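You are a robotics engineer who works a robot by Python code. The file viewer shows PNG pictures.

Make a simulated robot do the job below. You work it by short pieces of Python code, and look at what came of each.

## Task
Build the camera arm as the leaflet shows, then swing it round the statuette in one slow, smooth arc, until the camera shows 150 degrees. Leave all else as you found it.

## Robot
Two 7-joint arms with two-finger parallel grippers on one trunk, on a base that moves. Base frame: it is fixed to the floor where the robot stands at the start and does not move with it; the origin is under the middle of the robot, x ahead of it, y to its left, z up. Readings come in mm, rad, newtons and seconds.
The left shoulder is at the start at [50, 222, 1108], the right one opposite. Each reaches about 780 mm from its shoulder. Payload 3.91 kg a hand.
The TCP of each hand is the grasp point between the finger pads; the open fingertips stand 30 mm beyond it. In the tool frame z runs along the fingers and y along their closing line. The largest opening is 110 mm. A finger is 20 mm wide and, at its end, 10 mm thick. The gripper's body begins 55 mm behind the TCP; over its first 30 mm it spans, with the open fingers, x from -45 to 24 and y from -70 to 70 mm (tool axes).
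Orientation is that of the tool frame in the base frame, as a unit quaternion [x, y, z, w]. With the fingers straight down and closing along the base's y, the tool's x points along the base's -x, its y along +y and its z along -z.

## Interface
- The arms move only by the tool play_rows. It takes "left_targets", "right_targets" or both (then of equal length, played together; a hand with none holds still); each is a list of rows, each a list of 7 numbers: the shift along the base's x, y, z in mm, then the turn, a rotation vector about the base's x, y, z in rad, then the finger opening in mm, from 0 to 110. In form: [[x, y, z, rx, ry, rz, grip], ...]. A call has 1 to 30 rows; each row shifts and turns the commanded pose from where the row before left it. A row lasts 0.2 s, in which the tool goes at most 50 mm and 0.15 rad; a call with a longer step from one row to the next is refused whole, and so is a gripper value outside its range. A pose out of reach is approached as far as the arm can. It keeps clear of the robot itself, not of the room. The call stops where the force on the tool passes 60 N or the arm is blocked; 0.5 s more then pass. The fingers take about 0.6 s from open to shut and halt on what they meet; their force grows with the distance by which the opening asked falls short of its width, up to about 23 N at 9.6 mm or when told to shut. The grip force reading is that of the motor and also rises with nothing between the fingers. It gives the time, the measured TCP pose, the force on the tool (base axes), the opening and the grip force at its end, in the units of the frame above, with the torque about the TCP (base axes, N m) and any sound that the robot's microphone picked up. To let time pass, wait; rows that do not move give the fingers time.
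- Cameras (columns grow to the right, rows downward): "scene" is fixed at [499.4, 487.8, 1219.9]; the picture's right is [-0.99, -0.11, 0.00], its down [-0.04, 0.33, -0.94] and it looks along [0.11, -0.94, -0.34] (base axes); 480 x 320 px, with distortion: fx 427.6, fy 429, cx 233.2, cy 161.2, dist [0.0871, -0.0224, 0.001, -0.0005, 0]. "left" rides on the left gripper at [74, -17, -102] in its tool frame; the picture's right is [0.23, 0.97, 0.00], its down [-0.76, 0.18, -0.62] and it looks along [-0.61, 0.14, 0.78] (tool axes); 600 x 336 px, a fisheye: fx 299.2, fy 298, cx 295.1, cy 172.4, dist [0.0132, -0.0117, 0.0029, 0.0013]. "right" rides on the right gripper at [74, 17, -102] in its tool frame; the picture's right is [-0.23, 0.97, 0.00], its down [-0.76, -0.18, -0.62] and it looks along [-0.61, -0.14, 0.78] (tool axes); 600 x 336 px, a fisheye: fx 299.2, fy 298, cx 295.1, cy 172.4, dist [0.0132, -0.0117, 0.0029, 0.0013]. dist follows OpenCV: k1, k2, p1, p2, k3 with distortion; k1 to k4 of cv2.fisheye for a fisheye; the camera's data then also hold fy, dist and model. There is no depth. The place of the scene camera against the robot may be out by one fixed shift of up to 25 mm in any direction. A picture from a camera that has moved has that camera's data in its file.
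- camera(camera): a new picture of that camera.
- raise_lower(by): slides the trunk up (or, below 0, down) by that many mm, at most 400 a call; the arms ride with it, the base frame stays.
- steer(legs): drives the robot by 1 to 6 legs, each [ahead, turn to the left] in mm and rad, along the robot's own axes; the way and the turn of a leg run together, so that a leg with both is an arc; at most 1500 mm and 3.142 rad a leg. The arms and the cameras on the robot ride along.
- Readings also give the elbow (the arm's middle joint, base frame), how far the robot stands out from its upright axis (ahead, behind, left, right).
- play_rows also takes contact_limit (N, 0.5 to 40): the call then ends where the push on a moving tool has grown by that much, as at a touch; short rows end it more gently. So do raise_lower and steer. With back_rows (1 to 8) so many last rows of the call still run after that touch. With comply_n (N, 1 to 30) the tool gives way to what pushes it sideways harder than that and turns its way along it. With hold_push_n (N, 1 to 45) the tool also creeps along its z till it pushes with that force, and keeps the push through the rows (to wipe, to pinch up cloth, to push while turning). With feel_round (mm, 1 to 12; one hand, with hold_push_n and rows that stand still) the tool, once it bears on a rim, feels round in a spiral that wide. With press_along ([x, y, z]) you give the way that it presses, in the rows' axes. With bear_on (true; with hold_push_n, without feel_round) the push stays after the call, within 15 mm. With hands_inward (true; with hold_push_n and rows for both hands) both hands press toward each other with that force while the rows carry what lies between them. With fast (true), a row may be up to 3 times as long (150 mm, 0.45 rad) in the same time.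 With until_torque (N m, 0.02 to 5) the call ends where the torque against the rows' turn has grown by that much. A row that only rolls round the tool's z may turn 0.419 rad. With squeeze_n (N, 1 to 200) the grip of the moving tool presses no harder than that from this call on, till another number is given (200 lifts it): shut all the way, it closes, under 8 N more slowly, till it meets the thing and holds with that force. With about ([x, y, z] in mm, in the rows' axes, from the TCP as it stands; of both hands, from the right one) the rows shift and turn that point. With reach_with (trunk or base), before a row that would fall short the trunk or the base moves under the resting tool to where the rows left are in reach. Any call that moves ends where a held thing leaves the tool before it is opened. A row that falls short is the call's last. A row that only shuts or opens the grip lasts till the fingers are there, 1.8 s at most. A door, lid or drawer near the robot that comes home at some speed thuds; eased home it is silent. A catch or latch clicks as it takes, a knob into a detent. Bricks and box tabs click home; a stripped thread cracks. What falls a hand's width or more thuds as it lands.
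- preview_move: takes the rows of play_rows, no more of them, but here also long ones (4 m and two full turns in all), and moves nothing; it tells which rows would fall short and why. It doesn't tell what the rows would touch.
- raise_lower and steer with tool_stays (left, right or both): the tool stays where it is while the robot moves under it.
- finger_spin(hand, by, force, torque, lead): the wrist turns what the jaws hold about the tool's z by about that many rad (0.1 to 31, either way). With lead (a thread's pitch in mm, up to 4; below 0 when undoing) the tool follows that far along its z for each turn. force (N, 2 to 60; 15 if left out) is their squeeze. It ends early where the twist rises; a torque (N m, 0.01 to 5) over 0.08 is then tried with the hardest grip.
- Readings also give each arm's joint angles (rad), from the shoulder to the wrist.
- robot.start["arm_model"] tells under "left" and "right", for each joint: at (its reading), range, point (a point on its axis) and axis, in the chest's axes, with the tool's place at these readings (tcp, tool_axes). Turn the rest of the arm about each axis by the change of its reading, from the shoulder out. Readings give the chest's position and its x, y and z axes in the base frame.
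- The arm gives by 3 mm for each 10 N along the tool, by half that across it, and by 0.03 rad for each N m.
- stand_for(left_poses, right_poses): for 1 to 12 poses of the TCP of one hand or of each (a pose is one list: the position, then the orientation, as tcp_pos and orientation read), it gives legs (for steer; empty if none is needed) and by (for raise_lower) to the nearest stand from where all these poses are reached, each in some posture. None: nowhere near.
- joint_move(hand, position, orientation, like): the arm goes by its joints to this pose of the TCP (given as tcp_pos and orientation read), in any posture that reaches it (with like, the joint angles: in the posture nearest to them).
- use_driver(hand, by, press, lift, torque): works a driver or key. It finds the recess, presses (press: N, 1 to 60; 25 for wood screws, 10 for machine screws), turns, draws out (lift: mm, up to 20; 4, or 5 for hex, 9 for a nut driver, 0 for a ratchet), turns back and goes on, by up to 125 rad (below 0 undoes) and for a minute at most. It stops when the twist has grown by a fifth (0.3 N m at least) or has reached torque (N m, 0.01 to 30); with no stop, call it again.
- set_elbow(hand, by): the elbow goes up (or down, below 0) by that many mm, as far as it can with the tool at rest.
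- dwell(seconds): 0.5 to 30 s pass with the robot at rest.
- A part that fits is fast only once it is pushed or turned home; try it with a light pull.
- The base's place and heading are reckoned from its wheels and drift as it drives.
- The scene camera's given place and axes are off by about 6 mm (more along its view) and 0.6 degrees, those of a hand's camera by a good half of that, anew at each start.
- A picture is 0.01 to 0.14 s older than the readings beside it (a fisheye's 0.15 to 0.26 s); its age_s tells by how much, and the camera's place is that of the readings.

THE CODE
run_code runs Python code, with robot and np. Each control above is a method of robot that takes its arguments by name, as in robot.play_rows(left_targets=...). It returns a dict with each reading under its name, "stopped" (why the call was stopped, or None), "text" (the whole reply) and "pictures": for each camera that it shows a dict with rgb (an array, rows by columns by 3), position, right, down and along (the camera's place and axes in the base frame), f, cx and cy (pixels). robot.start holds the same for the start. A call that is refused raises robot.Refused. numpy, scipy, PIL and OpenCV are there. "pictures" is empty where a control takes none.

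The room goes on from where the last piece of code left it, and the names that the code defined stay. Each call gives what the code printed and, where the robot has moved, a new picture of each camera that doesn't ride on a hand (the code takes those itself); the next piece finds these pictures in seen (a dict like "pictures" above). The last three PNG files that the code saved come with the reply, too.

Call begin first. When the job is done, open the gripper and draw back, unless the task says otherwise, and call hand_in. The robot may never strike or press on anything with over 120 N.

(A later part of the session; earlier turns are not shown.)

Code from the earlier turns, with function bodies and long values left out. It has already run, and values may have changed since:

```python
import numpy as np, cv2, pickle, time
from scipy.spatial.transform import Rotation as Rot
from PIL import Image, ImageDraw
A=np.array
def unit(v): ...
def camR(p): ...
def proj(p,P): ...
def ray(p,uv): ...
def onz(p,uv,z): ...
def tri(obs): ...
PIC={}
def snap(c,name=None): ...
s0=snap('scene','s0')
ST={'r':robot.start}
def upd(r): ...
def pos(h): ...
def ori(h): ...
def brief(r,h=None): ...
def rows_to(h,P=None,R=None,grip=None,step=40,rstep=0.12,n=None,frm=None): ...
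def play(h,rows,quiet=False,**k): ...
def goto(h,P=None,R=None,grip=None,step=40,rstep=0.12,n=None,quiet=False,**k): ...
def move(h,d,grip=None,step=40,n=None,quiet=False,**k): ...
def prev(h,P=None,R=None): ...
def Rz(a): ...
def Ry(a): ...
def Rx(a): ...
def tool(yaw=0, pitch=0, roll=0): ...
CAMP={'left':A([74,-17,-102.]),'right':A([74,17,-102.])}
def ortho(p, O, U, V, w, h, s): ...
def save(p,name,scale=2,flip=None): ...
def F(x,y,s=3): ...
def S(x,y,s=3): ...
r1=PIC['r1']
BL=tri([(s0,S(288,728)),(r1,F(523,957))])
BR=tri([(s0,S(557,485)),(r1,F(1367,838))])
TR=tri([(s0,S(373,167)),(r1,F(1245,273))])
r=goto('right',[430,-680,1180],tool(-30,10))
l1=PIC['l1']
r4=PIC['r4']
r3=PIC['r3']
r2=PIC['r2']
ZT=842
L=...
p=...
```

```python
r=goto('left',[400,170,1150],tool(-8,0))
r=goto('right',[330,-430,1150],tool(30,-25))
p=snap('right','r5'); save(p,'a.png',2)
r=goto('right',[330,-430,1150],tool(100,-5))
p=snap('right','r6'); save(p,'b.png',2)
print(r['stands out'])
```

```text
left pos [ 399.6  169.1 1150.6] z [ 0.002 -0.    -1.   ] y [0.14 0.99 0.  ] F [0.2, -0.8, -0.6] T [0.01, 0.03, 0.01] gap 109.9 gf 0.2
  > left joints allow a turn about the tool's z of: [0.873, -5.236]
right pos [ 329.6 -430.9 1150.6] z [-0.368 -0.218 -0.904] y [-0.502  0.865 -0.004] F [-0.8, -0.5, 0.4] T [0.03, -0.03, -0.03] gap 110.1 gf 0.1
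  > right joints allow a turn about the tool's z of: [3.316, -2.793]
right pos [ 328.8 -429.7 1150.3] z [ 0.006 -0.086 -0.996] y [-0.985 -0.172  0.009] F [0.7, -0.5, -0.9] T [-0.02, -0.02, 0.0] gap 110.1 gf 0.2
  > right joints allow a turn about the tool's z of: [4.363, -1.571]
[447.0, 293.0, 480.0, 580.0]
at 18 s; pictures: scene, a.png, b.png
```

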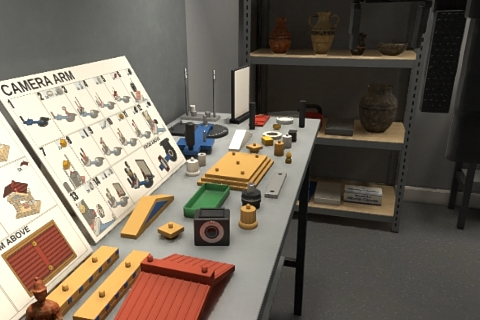

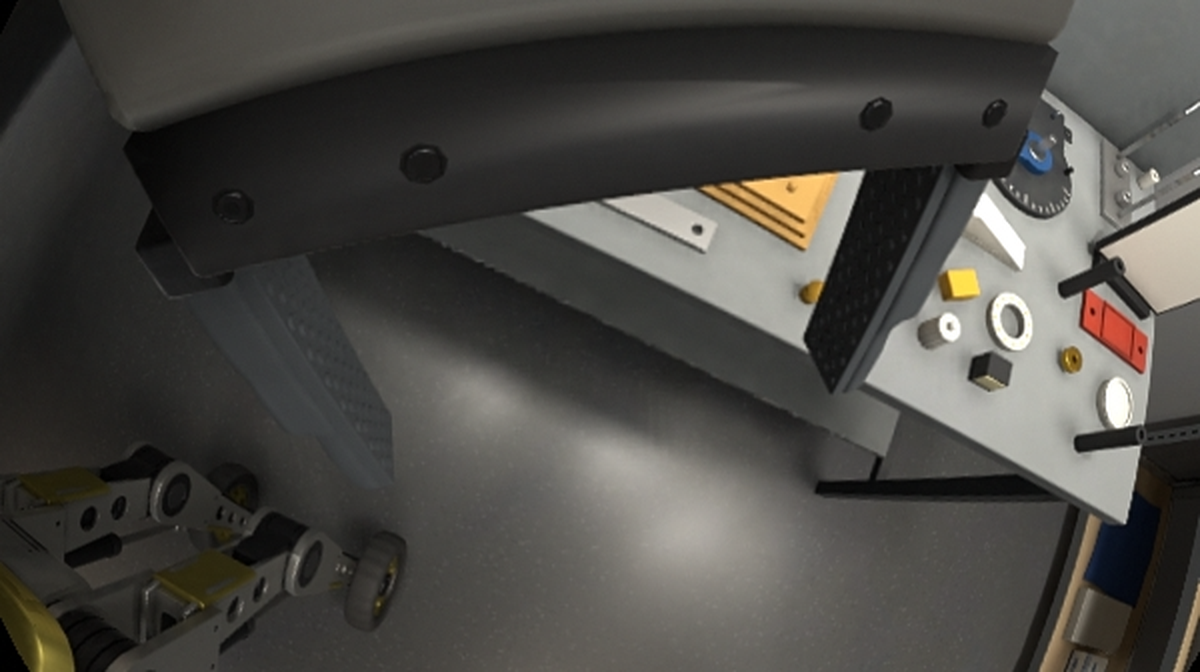

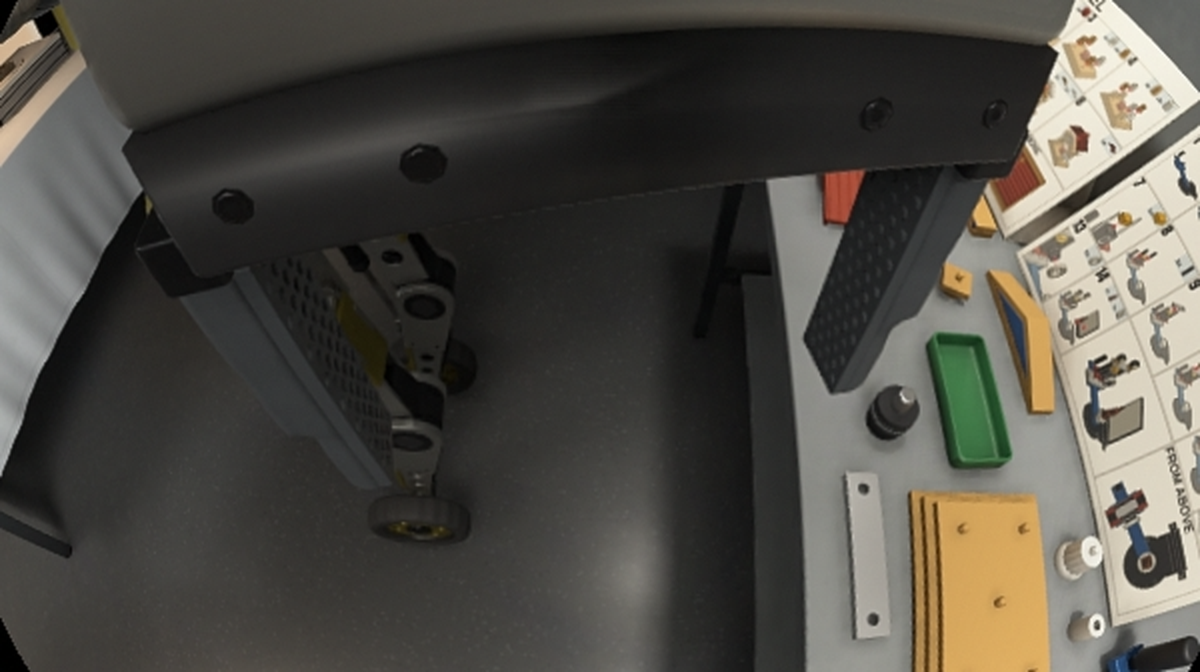

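```python
r5=PIC['r5'];r6=PIC['r6']
print('wheel',tri([(r5,F(385,590,2)),(r6,F(420,530,2))]))
print('knee',tri([(r5,F(310,565,2)),(r6,F(412,440,2))]))
print('leg',onz(r5,F(820,487,2),0),onz(r6,F(700,336,2),0), onz(r6,F(68,553,2),0))
for z in [150,250,350]:
    print(z,onz(r6,F(755,560,2),z),onz(r6,F(743,278,2),z),onz(r5,F(887,458,2),z))
r=goto('right',[330,-330,1150],tool(0,0))
r=robot.stand_for(right_poses=[[760,-832,900]+list(tool(-8).as_quat())]);print(r['text'])
```

```text
wheel (array([ -32.788, -199.143,   98.492]), [array([-0.5,  2.1]), array([ 2.1, -0.1])])
knee (array([  59.793, -158.171,  469.156]), [array([-0.3,  1.7]), array([ 1.6, -0.2])])
leg [  442.829 -1027.035     0.   ] [617.388 300.104   0.   ] [-1120.295  -328.06      0.   ]
150 [ 624.197 -300.979  150.   ] [712.598 365.737 150.   ] [  525.383 -1096.906   150.   ]
250 [ 597.053 -318.684  250.   ] [677.49  287.968 250.   ] [  505.377 -1037.497   250.   ]
350 [ 569.909 -336.388  350.   ] [642.382 210.198 350.   ] [ 485.372 -978.088  350.   ]
right pos [ 331.8 -331.2 1150. ] z [ 0.002 -0.004 -1.   ] y [ 0.01   1.    -0.004] F [-0.5, 0.5, 0.6] T [-0.01, 0.01, 0.03] gap 110.1 gf 0.1
  > right joints allow a turn about the tool's z of: [2.618, -3.665]
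legs: [[0.0, -1.107], [503.1, 0.0], [0.0, 1.368]]
by: -100.0
at 22 s; pictures: scene
```

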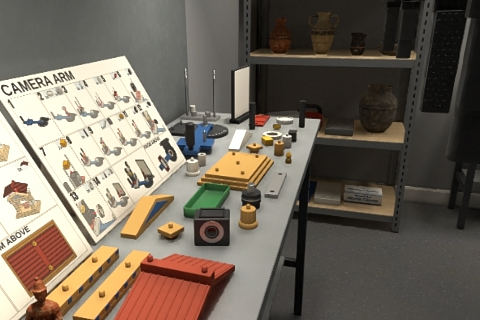

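```python
TH=np.radians(-7.7); NU=A([np.cos(TH),np.sin(TH),0]); NV=A([-np.sin(TH),np.cos(TH),0]); NZ=A([0,0,1.])
def W(u,v,z=0): return u*NU+v*NV+z*NZ
def UV(P): P=A(P,float); return np.stack([P@NU,P@NV,P@NZ],-1)
def wrap(a): return (a+np.pi)%(2*np.pi)-np.pi
def base(): return A(ST['r']['robot x, y, heading'],float)
def drive_to(u,v,hd=0,back=False):
    b=base(); T=W(u,v)[:2]; d=T-b[:2]; a=np.arctan2(d[1],d[0]); L=np.linalg.norm(d)
    if back: a=wrap(a+np.pi); L=-L
    legs=[[0,float(wrap(a-b[2]))],[float(L),0],[0,float(wrap(TH+np.radians(hd)-a))]]
    r=upd(robot.steer(legs=legs)); b=base(); print('base uv',UV([b[0],b[1],0]),np.degrees(b[2]-TH),r['stopped']); return r
r=goto('left',[360,200,1150],tool(0,0))
r=drive_to(270,-120,0); brief(r); print(r['stands out'])
```

```text
left pos [ 359.2  201.8 1149.3] z [ 0.004 -0.004 -1.   ] y [-0.004  1.    -0.004] F [-0.9, 0.3, 0.0] T [0.01, -0.03, -0.02] gap 109.9 gf 0.0
  > left joints allow a turn about the tool's z of: [1.047, -5.061]
base uv [ 268.868 -125.709    0.   ] -0.32140913183152625 None
left pos [ 634.3  -11.1 1149.6] z [ 0.002 -0.    -1.   ] y [0.136 0.991 0.   ] F [-0.1, 0.5, -0.4] T [-0.02, 0.0, 0.02] gap 109.9 gf 0.0
right pos [ 531.  -533.8 1151.2] z [-0.    -0.006 -1.   ] y [ 0.146  0.989 -0.006] F [-0.5, -0.6, 0.2] T [0.01, -0.02, -0.03] gap 110.1 gf 0.0
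[404.0, 293.0, 514.0, 557.0]
at 28 s; pictures: scene
```

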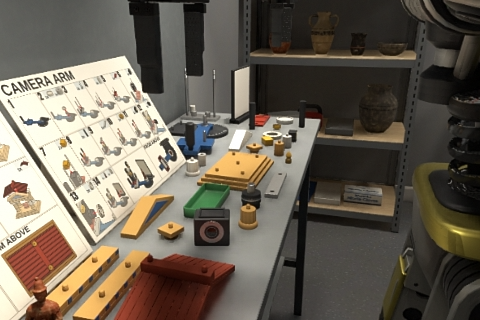

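```python
BR=tri([(r1,F(1367,838)),(r2,F(1265,637)),(r3,F(1114,619)),(r4,F(429,761)),(r6,F(1114,624,2))]);print(BR,UV(BR[0]))
BL=tri([(r1,F(523,957)),(r3,F(375,712)),(s0,S(288,728)),(r6,F(1016,252,2))]);print(BL,UV(BL[0]))
print(UV(TR[0]))
def T(yaw=0,pitch=0,roll=0): return tool(yaw-7.7,pitch,roll)
def campose(h,C,R): return A(C,float)-R.apply(CAMP[h])
r=goto('left',W(600,220,1170),T(0,0))
R=T(0,38)
r=goto('right',W(780,-330,1080),R)
p=snap('right','lf0'); save(p,'a.png',3)
```

```text
(array([ 761.315, -550.759,  833.973]), [array([-0.4,  1.3]), array([0.8, 0.3]), array([0.6, 0.5]), array([ 1.1, -0.8]), array([ 1.3, -2.3])]) [ 828.245 -443.787  833.973]
(array([ 811.73 , -141.133,  837.046]), [array([1.5, 0.3]), array([0.5, 0.4]), array([ 0.1, -0.3]), array([ 0.1, -1.4])]) [823.321 -31.1   837.046]
[ 958.806 -439.021 1100.886]
left pos [ 626.6  138.8 1169.8] z [ 0.006 -0.004 -1.   ] y [ 0.138  0.99  -0.004] F [-0.6, -0.2, 0.0] T [-0.01, -0.01, -0.02] gap 109.9 gf 0.0
  > left joints allow a turn about the tool's z of: [0.524, -5.411]
right pos [ 729.2 -431.8 1079.9] z [ 0.611 -0.081 -0.788] y [0.133 0.991 0.001] F [0.3, 0.0, 0.1] T [0.01, 0.02, 0.03] gap 110.1 gf 0.0
  > right joints allow a turn about the tool's z of: [1.571, -4.538]
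at 31 s; pictures: scene, a.png
```

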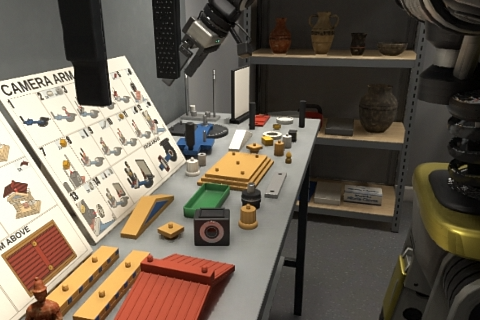

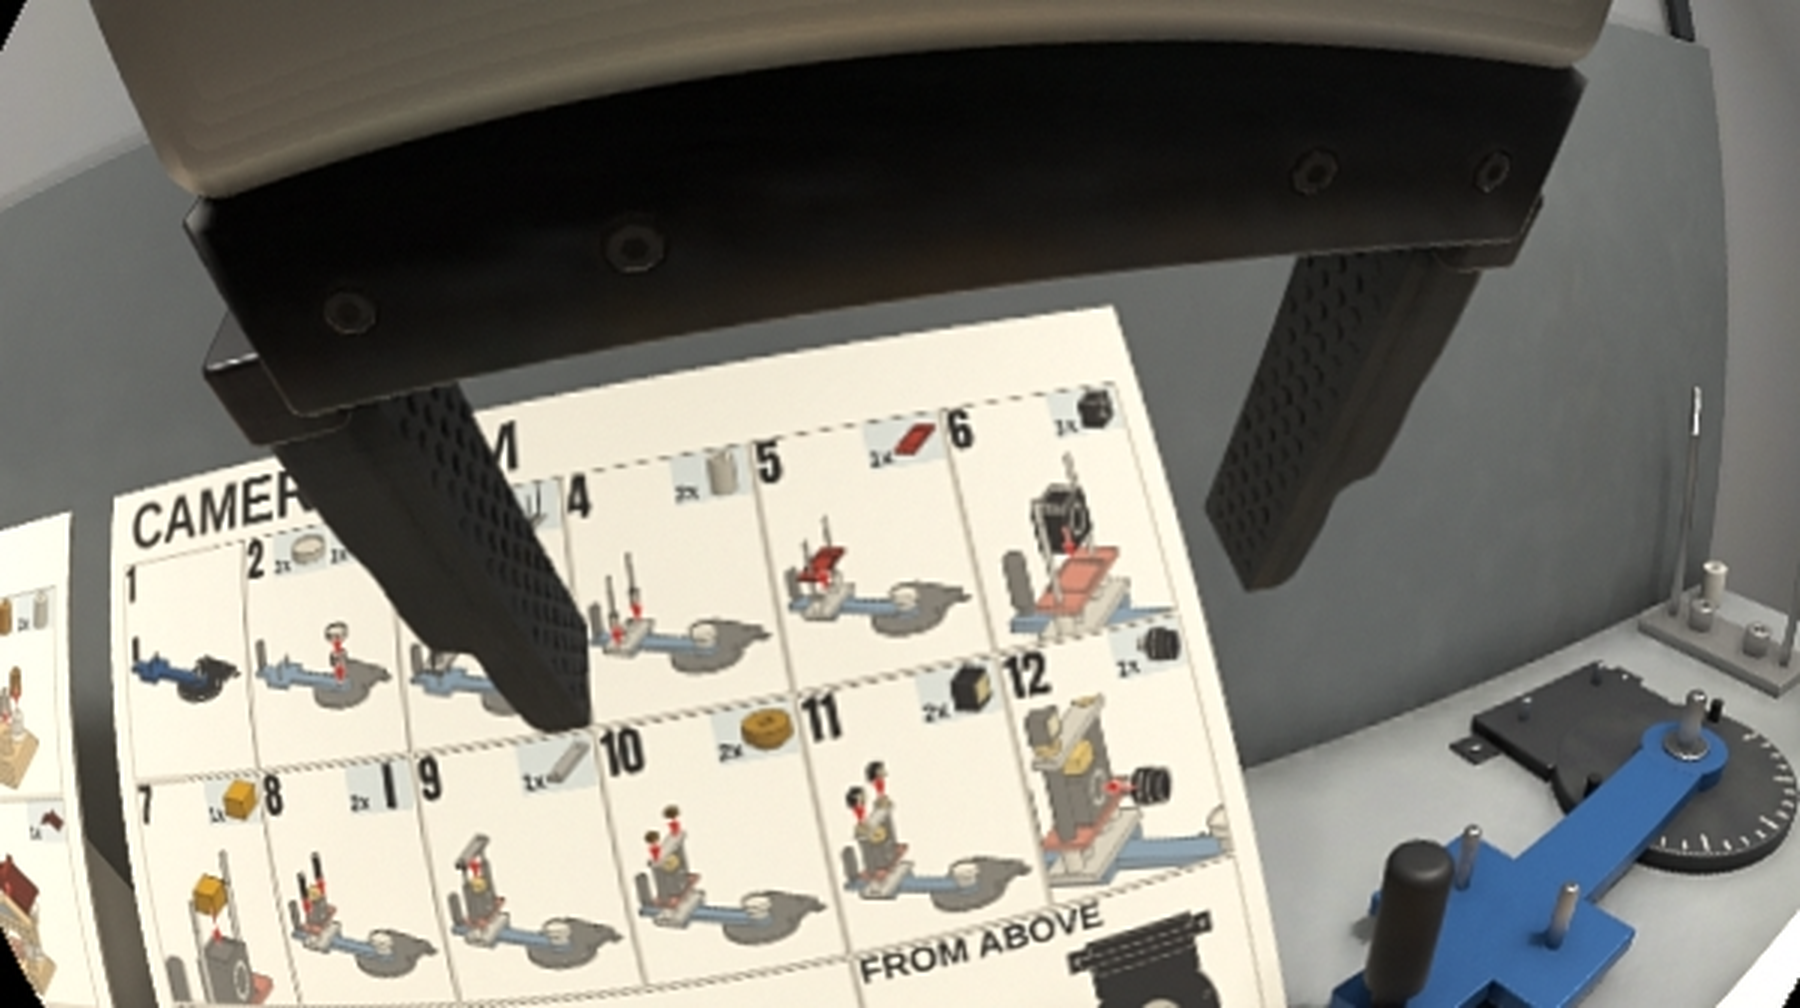

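```python
lf0=PIC['lf0']
TR=tri([(r1,F(1245,273)),(lf0,F(1113,307))]);TL=tri([(r1,F(480,382)),(lf0,F(114,495))]);print(TR,UV(TR[0]),TL,UV(TL[0]))
for a,b in [((1005,360),(752,440)),((1030,527),(797,692)),((1065,706),(856,955))]:
    t=tri([(r1,F(*a)),(lf0,F(*b))]);print(UV(t[0]),t[1])
```

```text
(array([ 901.074, -568.252, 1092.826]), [array([0.2, 0.1]), array([-0.3, -0.2])]) [ 969.088 -442.397 1092.826] (array([ 964.753, -157.903, 1094.4  ]), [array([0.1, 0.5]), array([-0.2, -0.7])]) [ 977.211  -27.216 1094.4  ]
[ 959.663 -305.585 1065.102] [array([0.6, 1.6]), array([-1. , -2.3])]
[ 935.231 -304.947  983.078] [array([0.7, 0.6]), array([-1. , -0.8])]
[ 881.719 -305.754  910.052] [array([0.5, 0.2]), array([-0.7, -0.3])]
at 31 s; pictures: none, as the robot has not moved
```

```python
LO=W(974,-27,1093); LA=-NV; LB=-(NU*0.5+NZ*0.866); LN=-NU*0.866+NZ*0.5
def leafview(a,b,name,dist=58,pitch=60,w=100,hh=100,s=6):
    R=T(0,pitch)
    tgt=LO+a*LA+b*LB
    # view ray 23 deg off tool z toward -x
    d=R.apply(unit([-0.40,-0.11,0.92]))
    off=-R.apply(CAMP['right'])
    t=((off@LN)-dist)/(d@LN)
    P=tgt-d*t+off
    r=goto('right',P,R,quiet=True)
    p=snap('right',name)
    return ortho(p,tgt-LA*w/2-LB*hh/2,LA,LB,w,hh,s)
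ims=[]
for i in [5,4,3,2,1,0]:
    ims.append(leafview(40+68*i,77,'c0%d'%i,w=84,hh=96,s=7))
ims=ims[::-1]
Image.fromarray(np.hstack(ims[:3])).save('a.png');Image.fromarray(np.hstack(ims[3:])).save('b.png')
brief(ST['r'])
```

```text
left pos [ 625.8  138.4 1170. ] z [ 0.004 -0.    -1.   ] y [0.138 0.99  0.   ] F [-0.3, 0.3, -0.2] T [-0.01, -0.05, -0.03] gap 109.9 gf 0.0
right pos [ 833.2 -439.8 1061.9] z [ 0.857 -0.111 -0.502] y [0.131 0.991 0.004] F [-0.3, -1.0, 0.2] T [0.0, 0.03, 0.01] gap 110.1 gf 0.0
  > right hand out of reach, approached as far as the arm can: row 1 (row 1: joint 1, 2 at its end (1 is at the shoulder); short by 36.0 mm and 0.0 rad)
  > right joints allow a turn about the tool's z of: [1.047, -4.887]
at 35 s; pictures: scene, a.png, b.png
```

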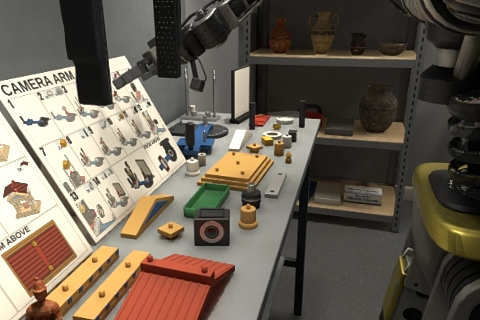

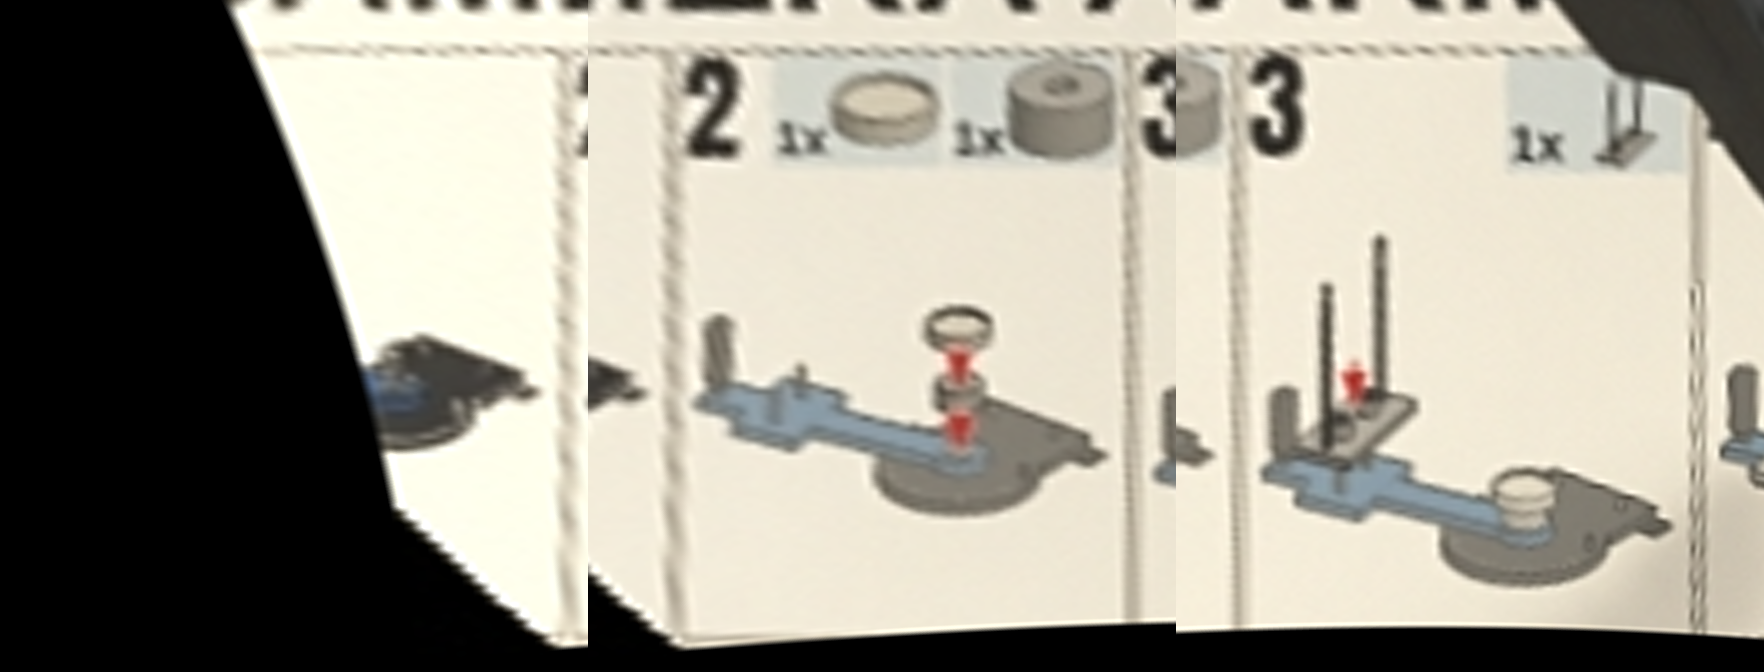

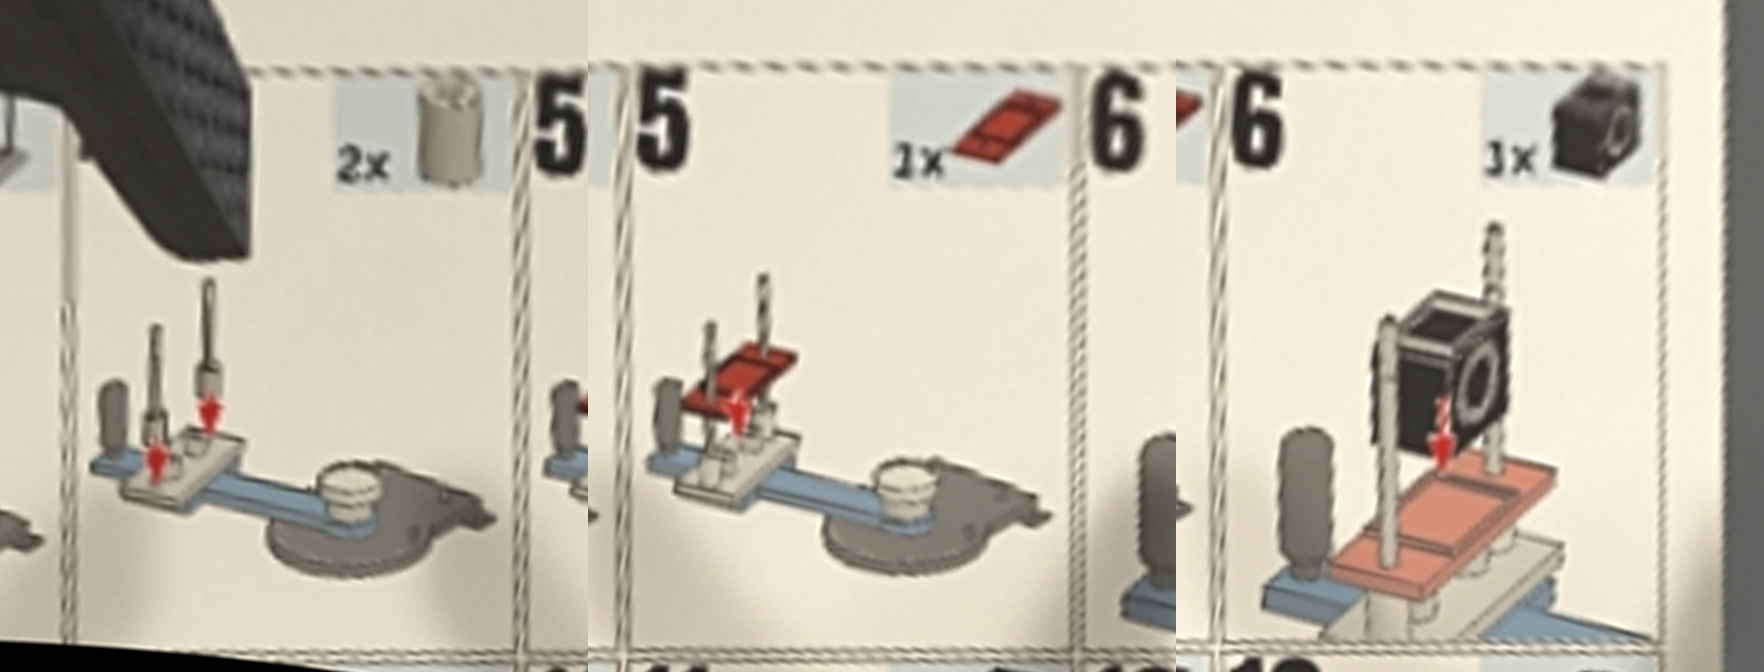

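```python
from scipy.optimize import least_squares
AM=robot.start['arm_model']
def rotm(ax,a):
    K=A([[0,-ax[2],ax[1]],[ax[2],0,-ax[0]],[-ax[1],ax[0],0]]); return np.eye(3)+np.sin(a)*K+(1-np.cos(a))*K@K
def fk(h,q):
    m=AM[h]; R=np.eye(3); t=np.zeros(3); pts=[]; axs=[]
    for i in range(7):
        ax=unit(m['axis'][i]); pt=A(m['point'][i]); pts.append(R@pt+t); axs.append(R@ax)
        Ri=rotm(ax,q[i]-m['at'][i]); t=R@(pt-Ri@pt)+t; R=R@Ri
    return R@A(m['tcp'])+t, R@A(m['tool_axes']).T, A(pts), A(axs)
def chest(): return A(ST['r']['chest position']),A(ST['r']['chest axes']).T
def ik(h,P,R,q0,ch=None,it=60,margin=0.04):
    c,Rc=chest() if ch is None else ch
    Pl=Rc.T@(A(P)-c); Rl=Rc.T@R.as_matrix(); lo,hi=A(AM[h]['range']).T; lo=lo+margin; hi=hi-margin
    q=np.clip(A(q0,float),lo,hi)
    for k in range(it):
        p,Rm,pts,axs=fk(h,q)
        e=np.r_[Pl-p,200*Rot.from_matrix(Rl@Rm.T).as_rotvec()]
        if np.linalg.norm(e)<0.2: break
        J=np.vstack([np.cross(axs,p-pts).T,200*axs.T])
        free=np.ones(7,bool)
        for kk in range(2):
            Jf=J*free; dq=Jf.T@np.linalg.solve(Jf@Jf.T+100*np.eye(6),e)
            free&=~(((q<=lo)&(dq<0))|((q>=hi)&(dq>0)))
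        dq*=min(1,0.4/(np.abs(dq).max()+1e-9)); q=np.clip(q+dq,lo,hi)
    return q,np.linalg.norm(e),(pts@Rc.T+c)
def Q(h): return A(ST['r'][h+'_joint angles'])
for h in ['left','right']:
    p,Rm,pts,axs=fk(h,Q(h)); c,Rc=chest(); print(Rc@p+c,pos(h),Q(h))
    print(fk(h,np.zeros(7))[2],fk(h,np.zeros(7))[3])
rng=np.random.default_rng(0)
lo,hi=A(AM['right']['range']).T
for i in range(25):
    q,e,pts=ik('right',W(780,-250,1100),T(0,50),rng.uniform(lo,hi))
    if e<1: print(q,UV(pts[3]))
```

```text
[ 626.015  138.455 1169.352] [ 625.8  138.4 1170. ] [ 1.859  1.401 -1.417  2.082 -1.304  1.922 -2.407]
[[  50.     157.8      0.   ]
 [  50.     222.2      0.   ]
 [  50.028  222.282  -89.308]
 [  70.063  222.246 -297.566]
 [  49.955  222.27  -389.742]
 [  49.896  222.321 -585.506]
 [  49.891  222.347 -640.506]] [[ 0. -1.  0.]
 [ 1.  0. -0.]
 [ 0. -0.  1.]
 [ 0. -1. -0.]
 [ 0. -0.  1.]
 [-0. -1. -0.]
 [ 0. -0.  1.]]
[ 834.218 -440.462 1061.521] [ 833.2 -439.8 1061.9] [-1.161  2.562  0.731  1.735  0.438 -0.754  1.955]
[[  50.    -157.8      0.   ]
 [  50.    -222.2      0.   ]
 [  49.994 -222.223  -89.318]
 [  69.993 -222.182 -297.693]
 [  50.076 -222.199 -389.872]
 [  50.089 -222.24  -585.717]
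 [  50.078 -222.215 -640.717]] [[ 0. -1.  0.]
 [-1.  0.  0.]
 [ 0.  0. -1.]
 [ 0. -1.  0.]
 [-0. -0. -1.]
 [ 0. -1. -0.]
 [-0.  0. -1.]]
[ 0.858  0.471 -0.786  2.086 -2.82   1.719 -2.249] [ 533.636 -470.07  1064.89 ]
[ 1.194  0.661 -1.18   2.086 -2.6    1.571 -1.93 ] [ 550.3   -516.059 1148.276]
[ 0.946  0.54  -0.892  2.086 -2.748  1.682 -2.148] [ 539.638 -487.354 1087.976]
[ 2.294  0.399 -2.446  2.086 -2.289  0.892 -1.131] [ 538.514 -451.659 1405.087]
[ 1.314  0.693 -1.317  2.086  0.595 -1.516  1.298] [ 553.281 -523.027 1175.366]
[ 2.127  0.544 -2.241  2.086 -2.309  1.052 -1.303] [ 548.431 -488.615 1360.   ]
[ 1.328  0.695 -1.332  2.086  0.6   -1.51   1.307] [ 553.552 -523.613 1178.402]
[ 0.489 -0.205 -0.232  2.086 -0.272 -1.739  0.094] [ 473.653 -282.324  984.602]
[ 2.33   0.357 -2.493  2.086  0.852 -0.849  2.059] [ 535.381 -440.411 1415.195]
[ 0.892  0.499 -0.827  2.086 -2.79   1.705 -2.208] [ 536.15  -477.362 1073.933]
at 35 s; pictures: none, as the robot has not moved
```

```python
r=goto('right',W(740,-380,1150),T(0,40))
r=goto('right',W(620,-480,1200),T(0,0)); print(Q('right'))
for q0 in [[1.765,0.295,-1.59,1.466,-1.391,1.627,-1.967],[1.765,0.295,-1.59,1.466,1.75,-1.627,1.17]]:
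    q,e,pts=ik('right',W(620,-480,1200),T(0,0),q0);print(q,e,UV(pts[3]))
def jmove(h,P,R,like=None):
    k={} if like is None else {'like':[float(x) for x in like]}
    try:
        r=upd(robot.joint_move(hand=h,position=[float(x) for x in P],orientation=[float(x) for x in R.as_quat()],**k)); brief(r,h); print(Q(h)); return r
    except robot.Refused as e: print('refused',e)
jmove('right',W(620,-480,1200),T(0,0),q)
```

```text
right pos [ 682.5 -477.2 1149.7] z [ 0.637 -0.079 -0.767] y [0.128 0.992 0.004] F [-0.4, -0.3, 0.0] T [0.04, -0.02, 0.0] gap 110.1 gf 0.0
  > right joints allow a turn about the tool's z of: [1.745, -4.363]
right pos [ 549.4 -556.9 1200.1] z [ 0.002 -0.    -1.   ] y [0.132 0.991 0.   ] F [0.3, 0.4, -0.6] T [0.02, 0.01, -0.02] gap 110.1 gf 0.1
  > right joints allow a turn about the tool's z of: [2.793, -3.491]
[-0.14   2.096  0.372  1.941  2.126 -1.559  0.496]
[ 2.032  1.316 -1.544  1.937 -1.277  1.965 -2.466] 0.005323662839981545 [ 402.36  -630.144 1274.195]
[ 2.02   1.316 -1.531  1.938  1.863 -1.967  0.677] 0.018955924645183052 [ 402.746 -630.143 1273.444]
right pos [ 550.4 -557.7 1198.9] z [ 0.     0.002 -1.   ] y [0.13  0.992 0.002] F [-0.2, -0.6, -0.4] T [-0.01, -0.04, 0.0] gap 110.1 gf 0.1
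[ 2.023  1.318 -1.546  1.941  1.861 -1.957  0.674]
at 43 s; pictures: scene
```

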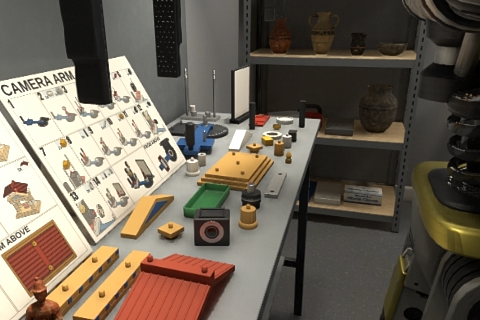

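```python
r=goto('right',W(780,-380,1100),T(0,50))
ims=[]
for i in [5,4,3,2,1,0]:
    ims.append(leafview(40+68*i,166,'c1%d'%i,w=84,hh=96,s=7,dist=52,pitch=58))
    print(UV(pos('right')),Q('right'))
ims=ims[::-1]
Image.fromarray(np.hstack(ims[:3])).save('a.png');Image.fromarray(np.hstack(ims[3:])).save('b.png')
brief(ST['r'])
```

```text
right pos [ 723.1 -481.2 1101.6] z [ 0.761 -0.103 -0.641] y [0.136 0.991 0.002] F [-0.1, -0.7, -0.7] T [-0.01, -0.03, 0.0] gap 110.1 gf 0.0
  > right joints allow a turn about the tool's z of: [1.92, -4.538]
[ 849.552 -407.446  981.1  ] [ 1.309  0.993 -1.745  1.752  0.23  -0.747  1.496]
[ 850.675 -335.143  983.6  ] [ 1.295  0.826 -1.73   1.77   0.202 -0.932  1.553]
[ 849.835 -269.968  982.4  ] [ 1.279  0.649 -1.712  1.735  0.204 -1.068  1.588]
[ 850.701 -201.737  983.3  ] [ 1.281  0.454 -1.703  1.655  0.234 -1.171  1.599]
[ 849.777 -134.454  983.   ] [ 1.265  0.244 -1.691  1.513  0.23  -1.246  1.607]
[850.19  -64.367 982.6  ] [ 1.248  0.014 -1.674  1.299  0.243 -1.265  1.607]
left pos [ 624.3  138.9 1171. ] z [ 0.004 -0.    -1.   ] y [0.138 0.99  0.   ] F [0.7, -0.2, -0.6] T [0.01, -0.04, -0.02] gap 109.9 gf 0.0
right pos [ 833.9 -177.7  982.6] z [ 0.841 -0.116 -0.529] y [0.139 0.99  0.004] F [-0.3, -0.8, -0.2] T [0.02, -0.02, 0.0] gap 110.1 gf 0.1
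  > right joints allow a turn about the tool's z of: [2.269, -5.236]
at 51 s; pictures: scene, a.png, b.png
```

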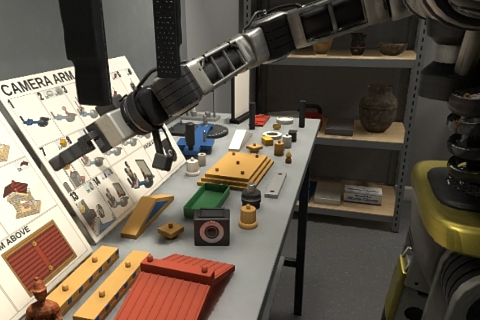

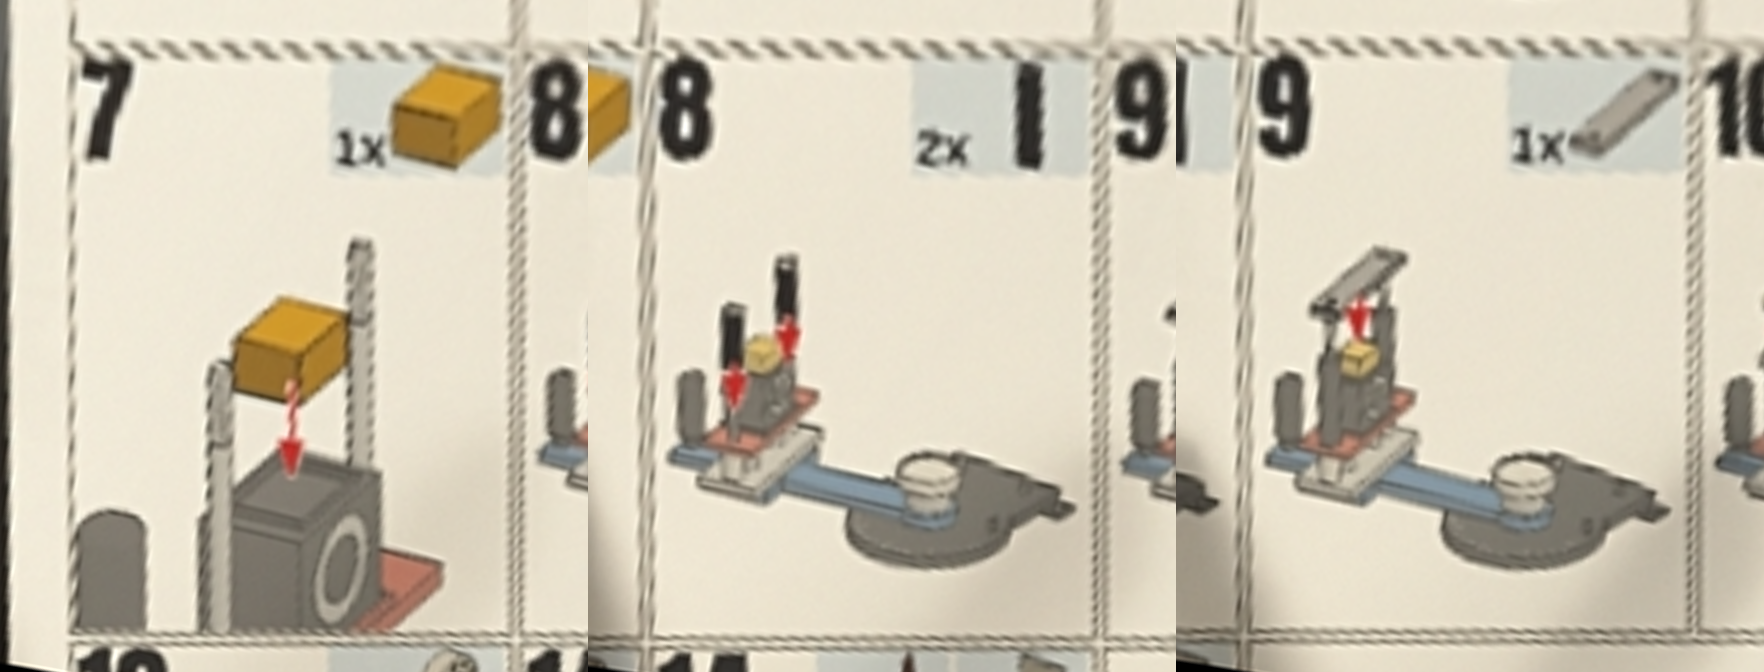

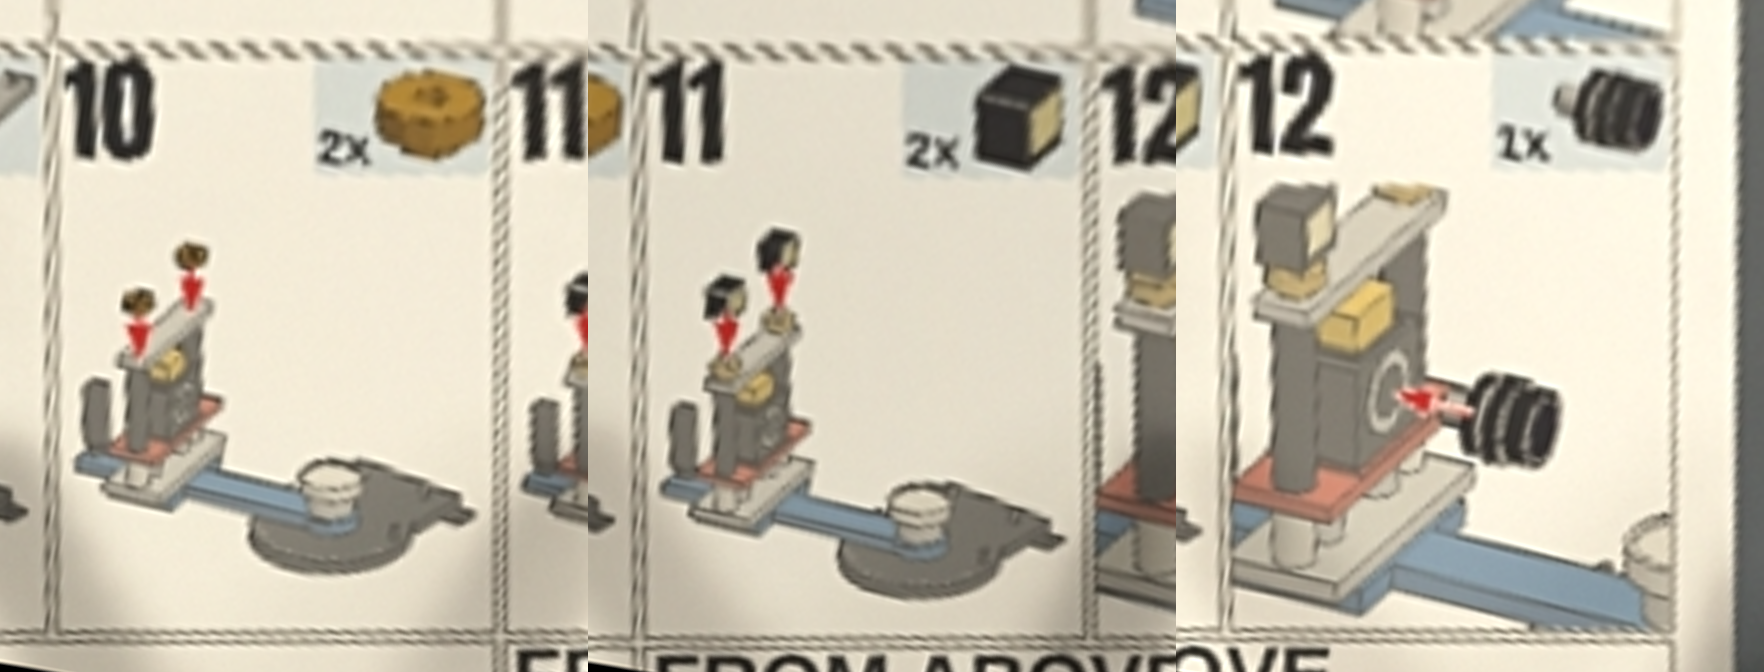

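```python
ims=[]
for i in [0,1,2]:
    ims.append(leafview(40+68*i,80,'c0%d'%i,w=84,hh=96,s=7,dist=55,pitch=58))
Image.fromarray(np.hstack(ims)).save('a.png')
r=goto('right',W(800,-70,1000),T(0,36))
ims=[]
for a,w in [(40,84),(108,84),(208,110),(345,110)]:
    ims.append(leafview(a,250,'c2%d'%a,w=w,hh=96,s=8,dist=56,pitch=36))
    print(UV(pos('right')),Q('right'))
Image.fromarray(np.hstack(ims[:2])).save('b.png');Image.fromarray(np.hstack(ims[2:])).save('c.png')
```

```text
right pos [ 782.6 -174.6  999. ] z [ 0.583 -0.079 -0.808] y [ 0.134  0.991 -0.   ] F [1.1, 0.2, 0.2] T [-0.01, -0.02, -0.02] gap 110.1 gf 0.0
  > right joints allow a turn about the tool's z of: [2.269, -4.712]
[814.003 -63.911 929.   ] [ 1.196  0.    -1.581  1.236  0.588 -1.285  1.389]
[ 814.514 -133.369  927.5  ] [ 1.196  0.232 -1.587  1.45   0.593 -1.258  1.389]
[ 813.808 -234.879  928.7  ] [ 1.192  0.531 -1.574  1.639  0.621 -1.176  1.307]
[ 813.419 -367.83   928.9  ] [ 1.21   0.88  -1.599  1.709  0.714 -0.955  1.119]
at 59 s; pictures: scene, a.png, b.png, c.png
```

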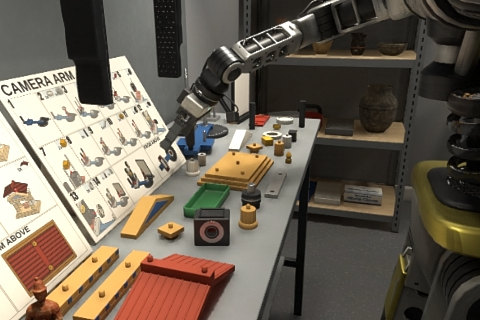

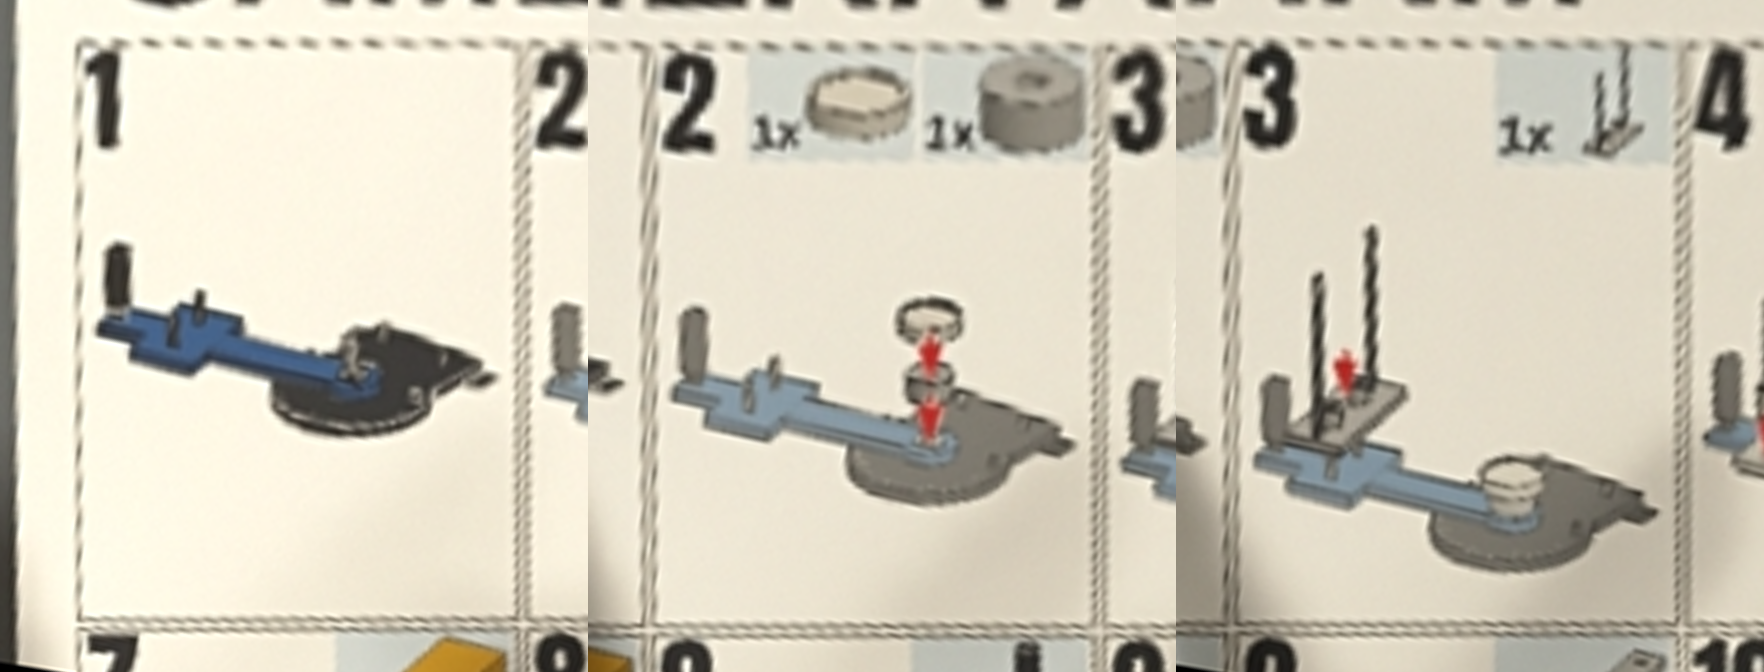

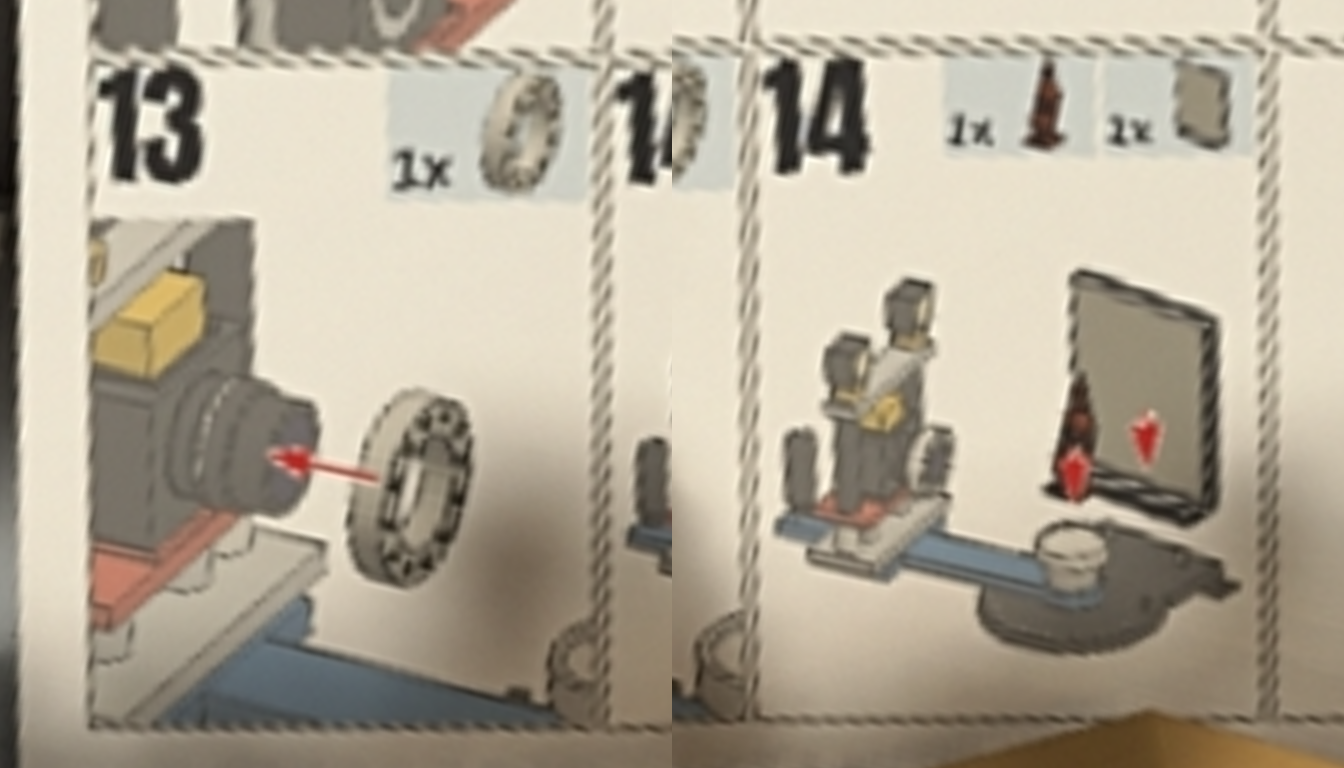

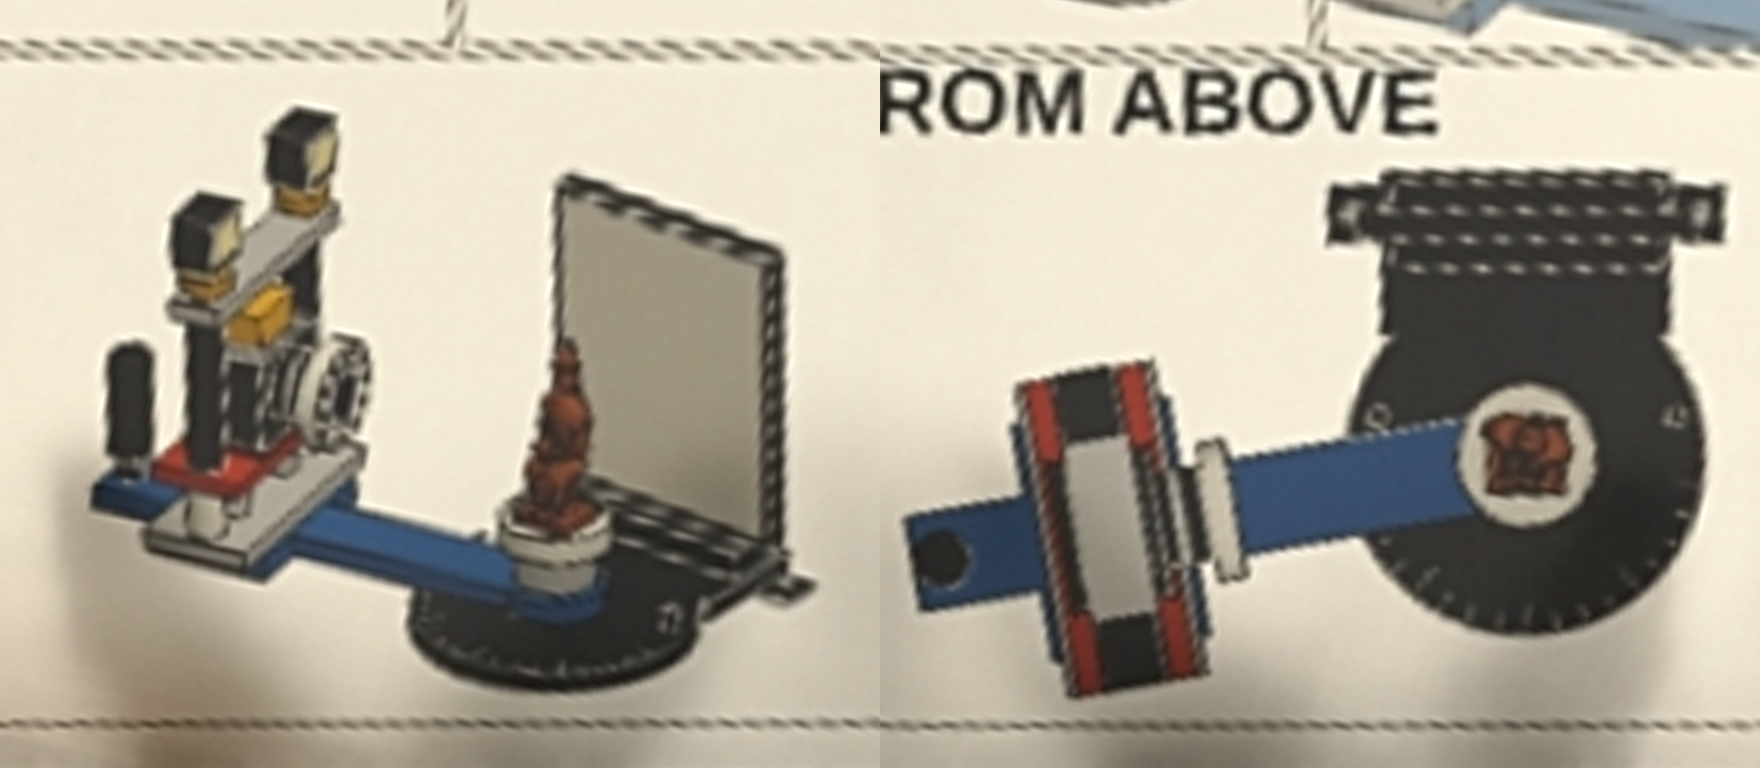

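```python
def snap(c,name=None):
    r=robot.camera(camera=c); p=r['pictures'][c]
    if c!='scene': p['tcp']=pos(c); p['R']=ori(c); p['gap']=ST['r'][c+'_finger_gap']; p['hand']=c
    if name: PIC[name]=p
    return p
def aim(h,tgt,R,D):
    sg=-1 if h=='right' else 1
    d=R.apply(unit([-0.40,0.11*sg,0.92]))
    return A(tgt)-d*D-R.apply(CAMP[h])
r=goto('right',W(760,-330,1060),T(0,40))
cal=[]
tg=LO+270*LA+150*LB
for i,(yaw,pitch,spin,D) in enumerate([(0,40,0,300),(0,25,0,260),(25,40,0,270),(-20,40,0,270),(0,60,0,250),(0,55,45,280),(0,60,90,270),(10,45,70,290),(0,55,-45,280),(0,60,-90,270),(-10,50,-80,300),(0,35,0,330)]):
    R=T(yaw,pitch)*Rz(spin); P=aim('right',tg,R,D)
    clear=min(((P+R.apply([0,s*70,30]))-LO)@LN for s in (-1,1))
    q,e,pts=ik('right',P,R,Q('right'))
    print(i,UV(P),round(clear),round(e,1))
    if e<1 and clear>40:
        r=goto('right',P,R,quiet=True); robot.dwell(seconds=0.5); cal.append(snap('right','cal%d'%i))
print(len(cal))
r=goto('right',W(700,-380,1100),T(0,20))
```

```text
right pos [ 710.9 -430.  1057.9] z [ 0.637 -0.087 -0.766] y [ 0.131  0.991 -0.003] F [0.1, -0.6, 0.3] T [-0.01, -0.04, 0.01] gap 110.1 gf 0.1
  > right joints allow a turn about the tool's z of: [3.142, -4.712]
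0 [ 754.374 -281.301 1065.598] 148 0.0
1 [ 815.61  -285.661 1073.19 ] 103 0.0
2 [ 786.859 -335.578 1052.291] 89 0.1
3 [ 792.425 -244.983 1052.291] 89 0.0
4 [ 777.422 -286.751 1004.324] 96 0.0
5 [ 763.951 -261.293 1037.412] 120 0.0
6 [ 780.391 -263.985 1045.931] 114 0.0
7 [ 778.194 -274.162 1077.716] 120 0.0
8 [ 752.985 -313.588 1021.751] 122 0.0
9 [ 767.962 -330.015 1024.403] 114 0.0
10 [ 747.704 -312.459 1055.51 ] 138 0.0
11 [ 738.431 -278.031 1093.395] 177 0.0
12
right pos [ 640.9 -469.9 1101.5] z [ 0.345 -0.039 -0.938] y [0.131 0.991 0.007] F [0.4, 0.1, -0.1] T [0.0, -0.02, 0.03] gap 110.1 gf 0.0
  > right joints allow a turn about the tool's z of: [2.094, -4.014]
at 88 s; pictures: scene
```

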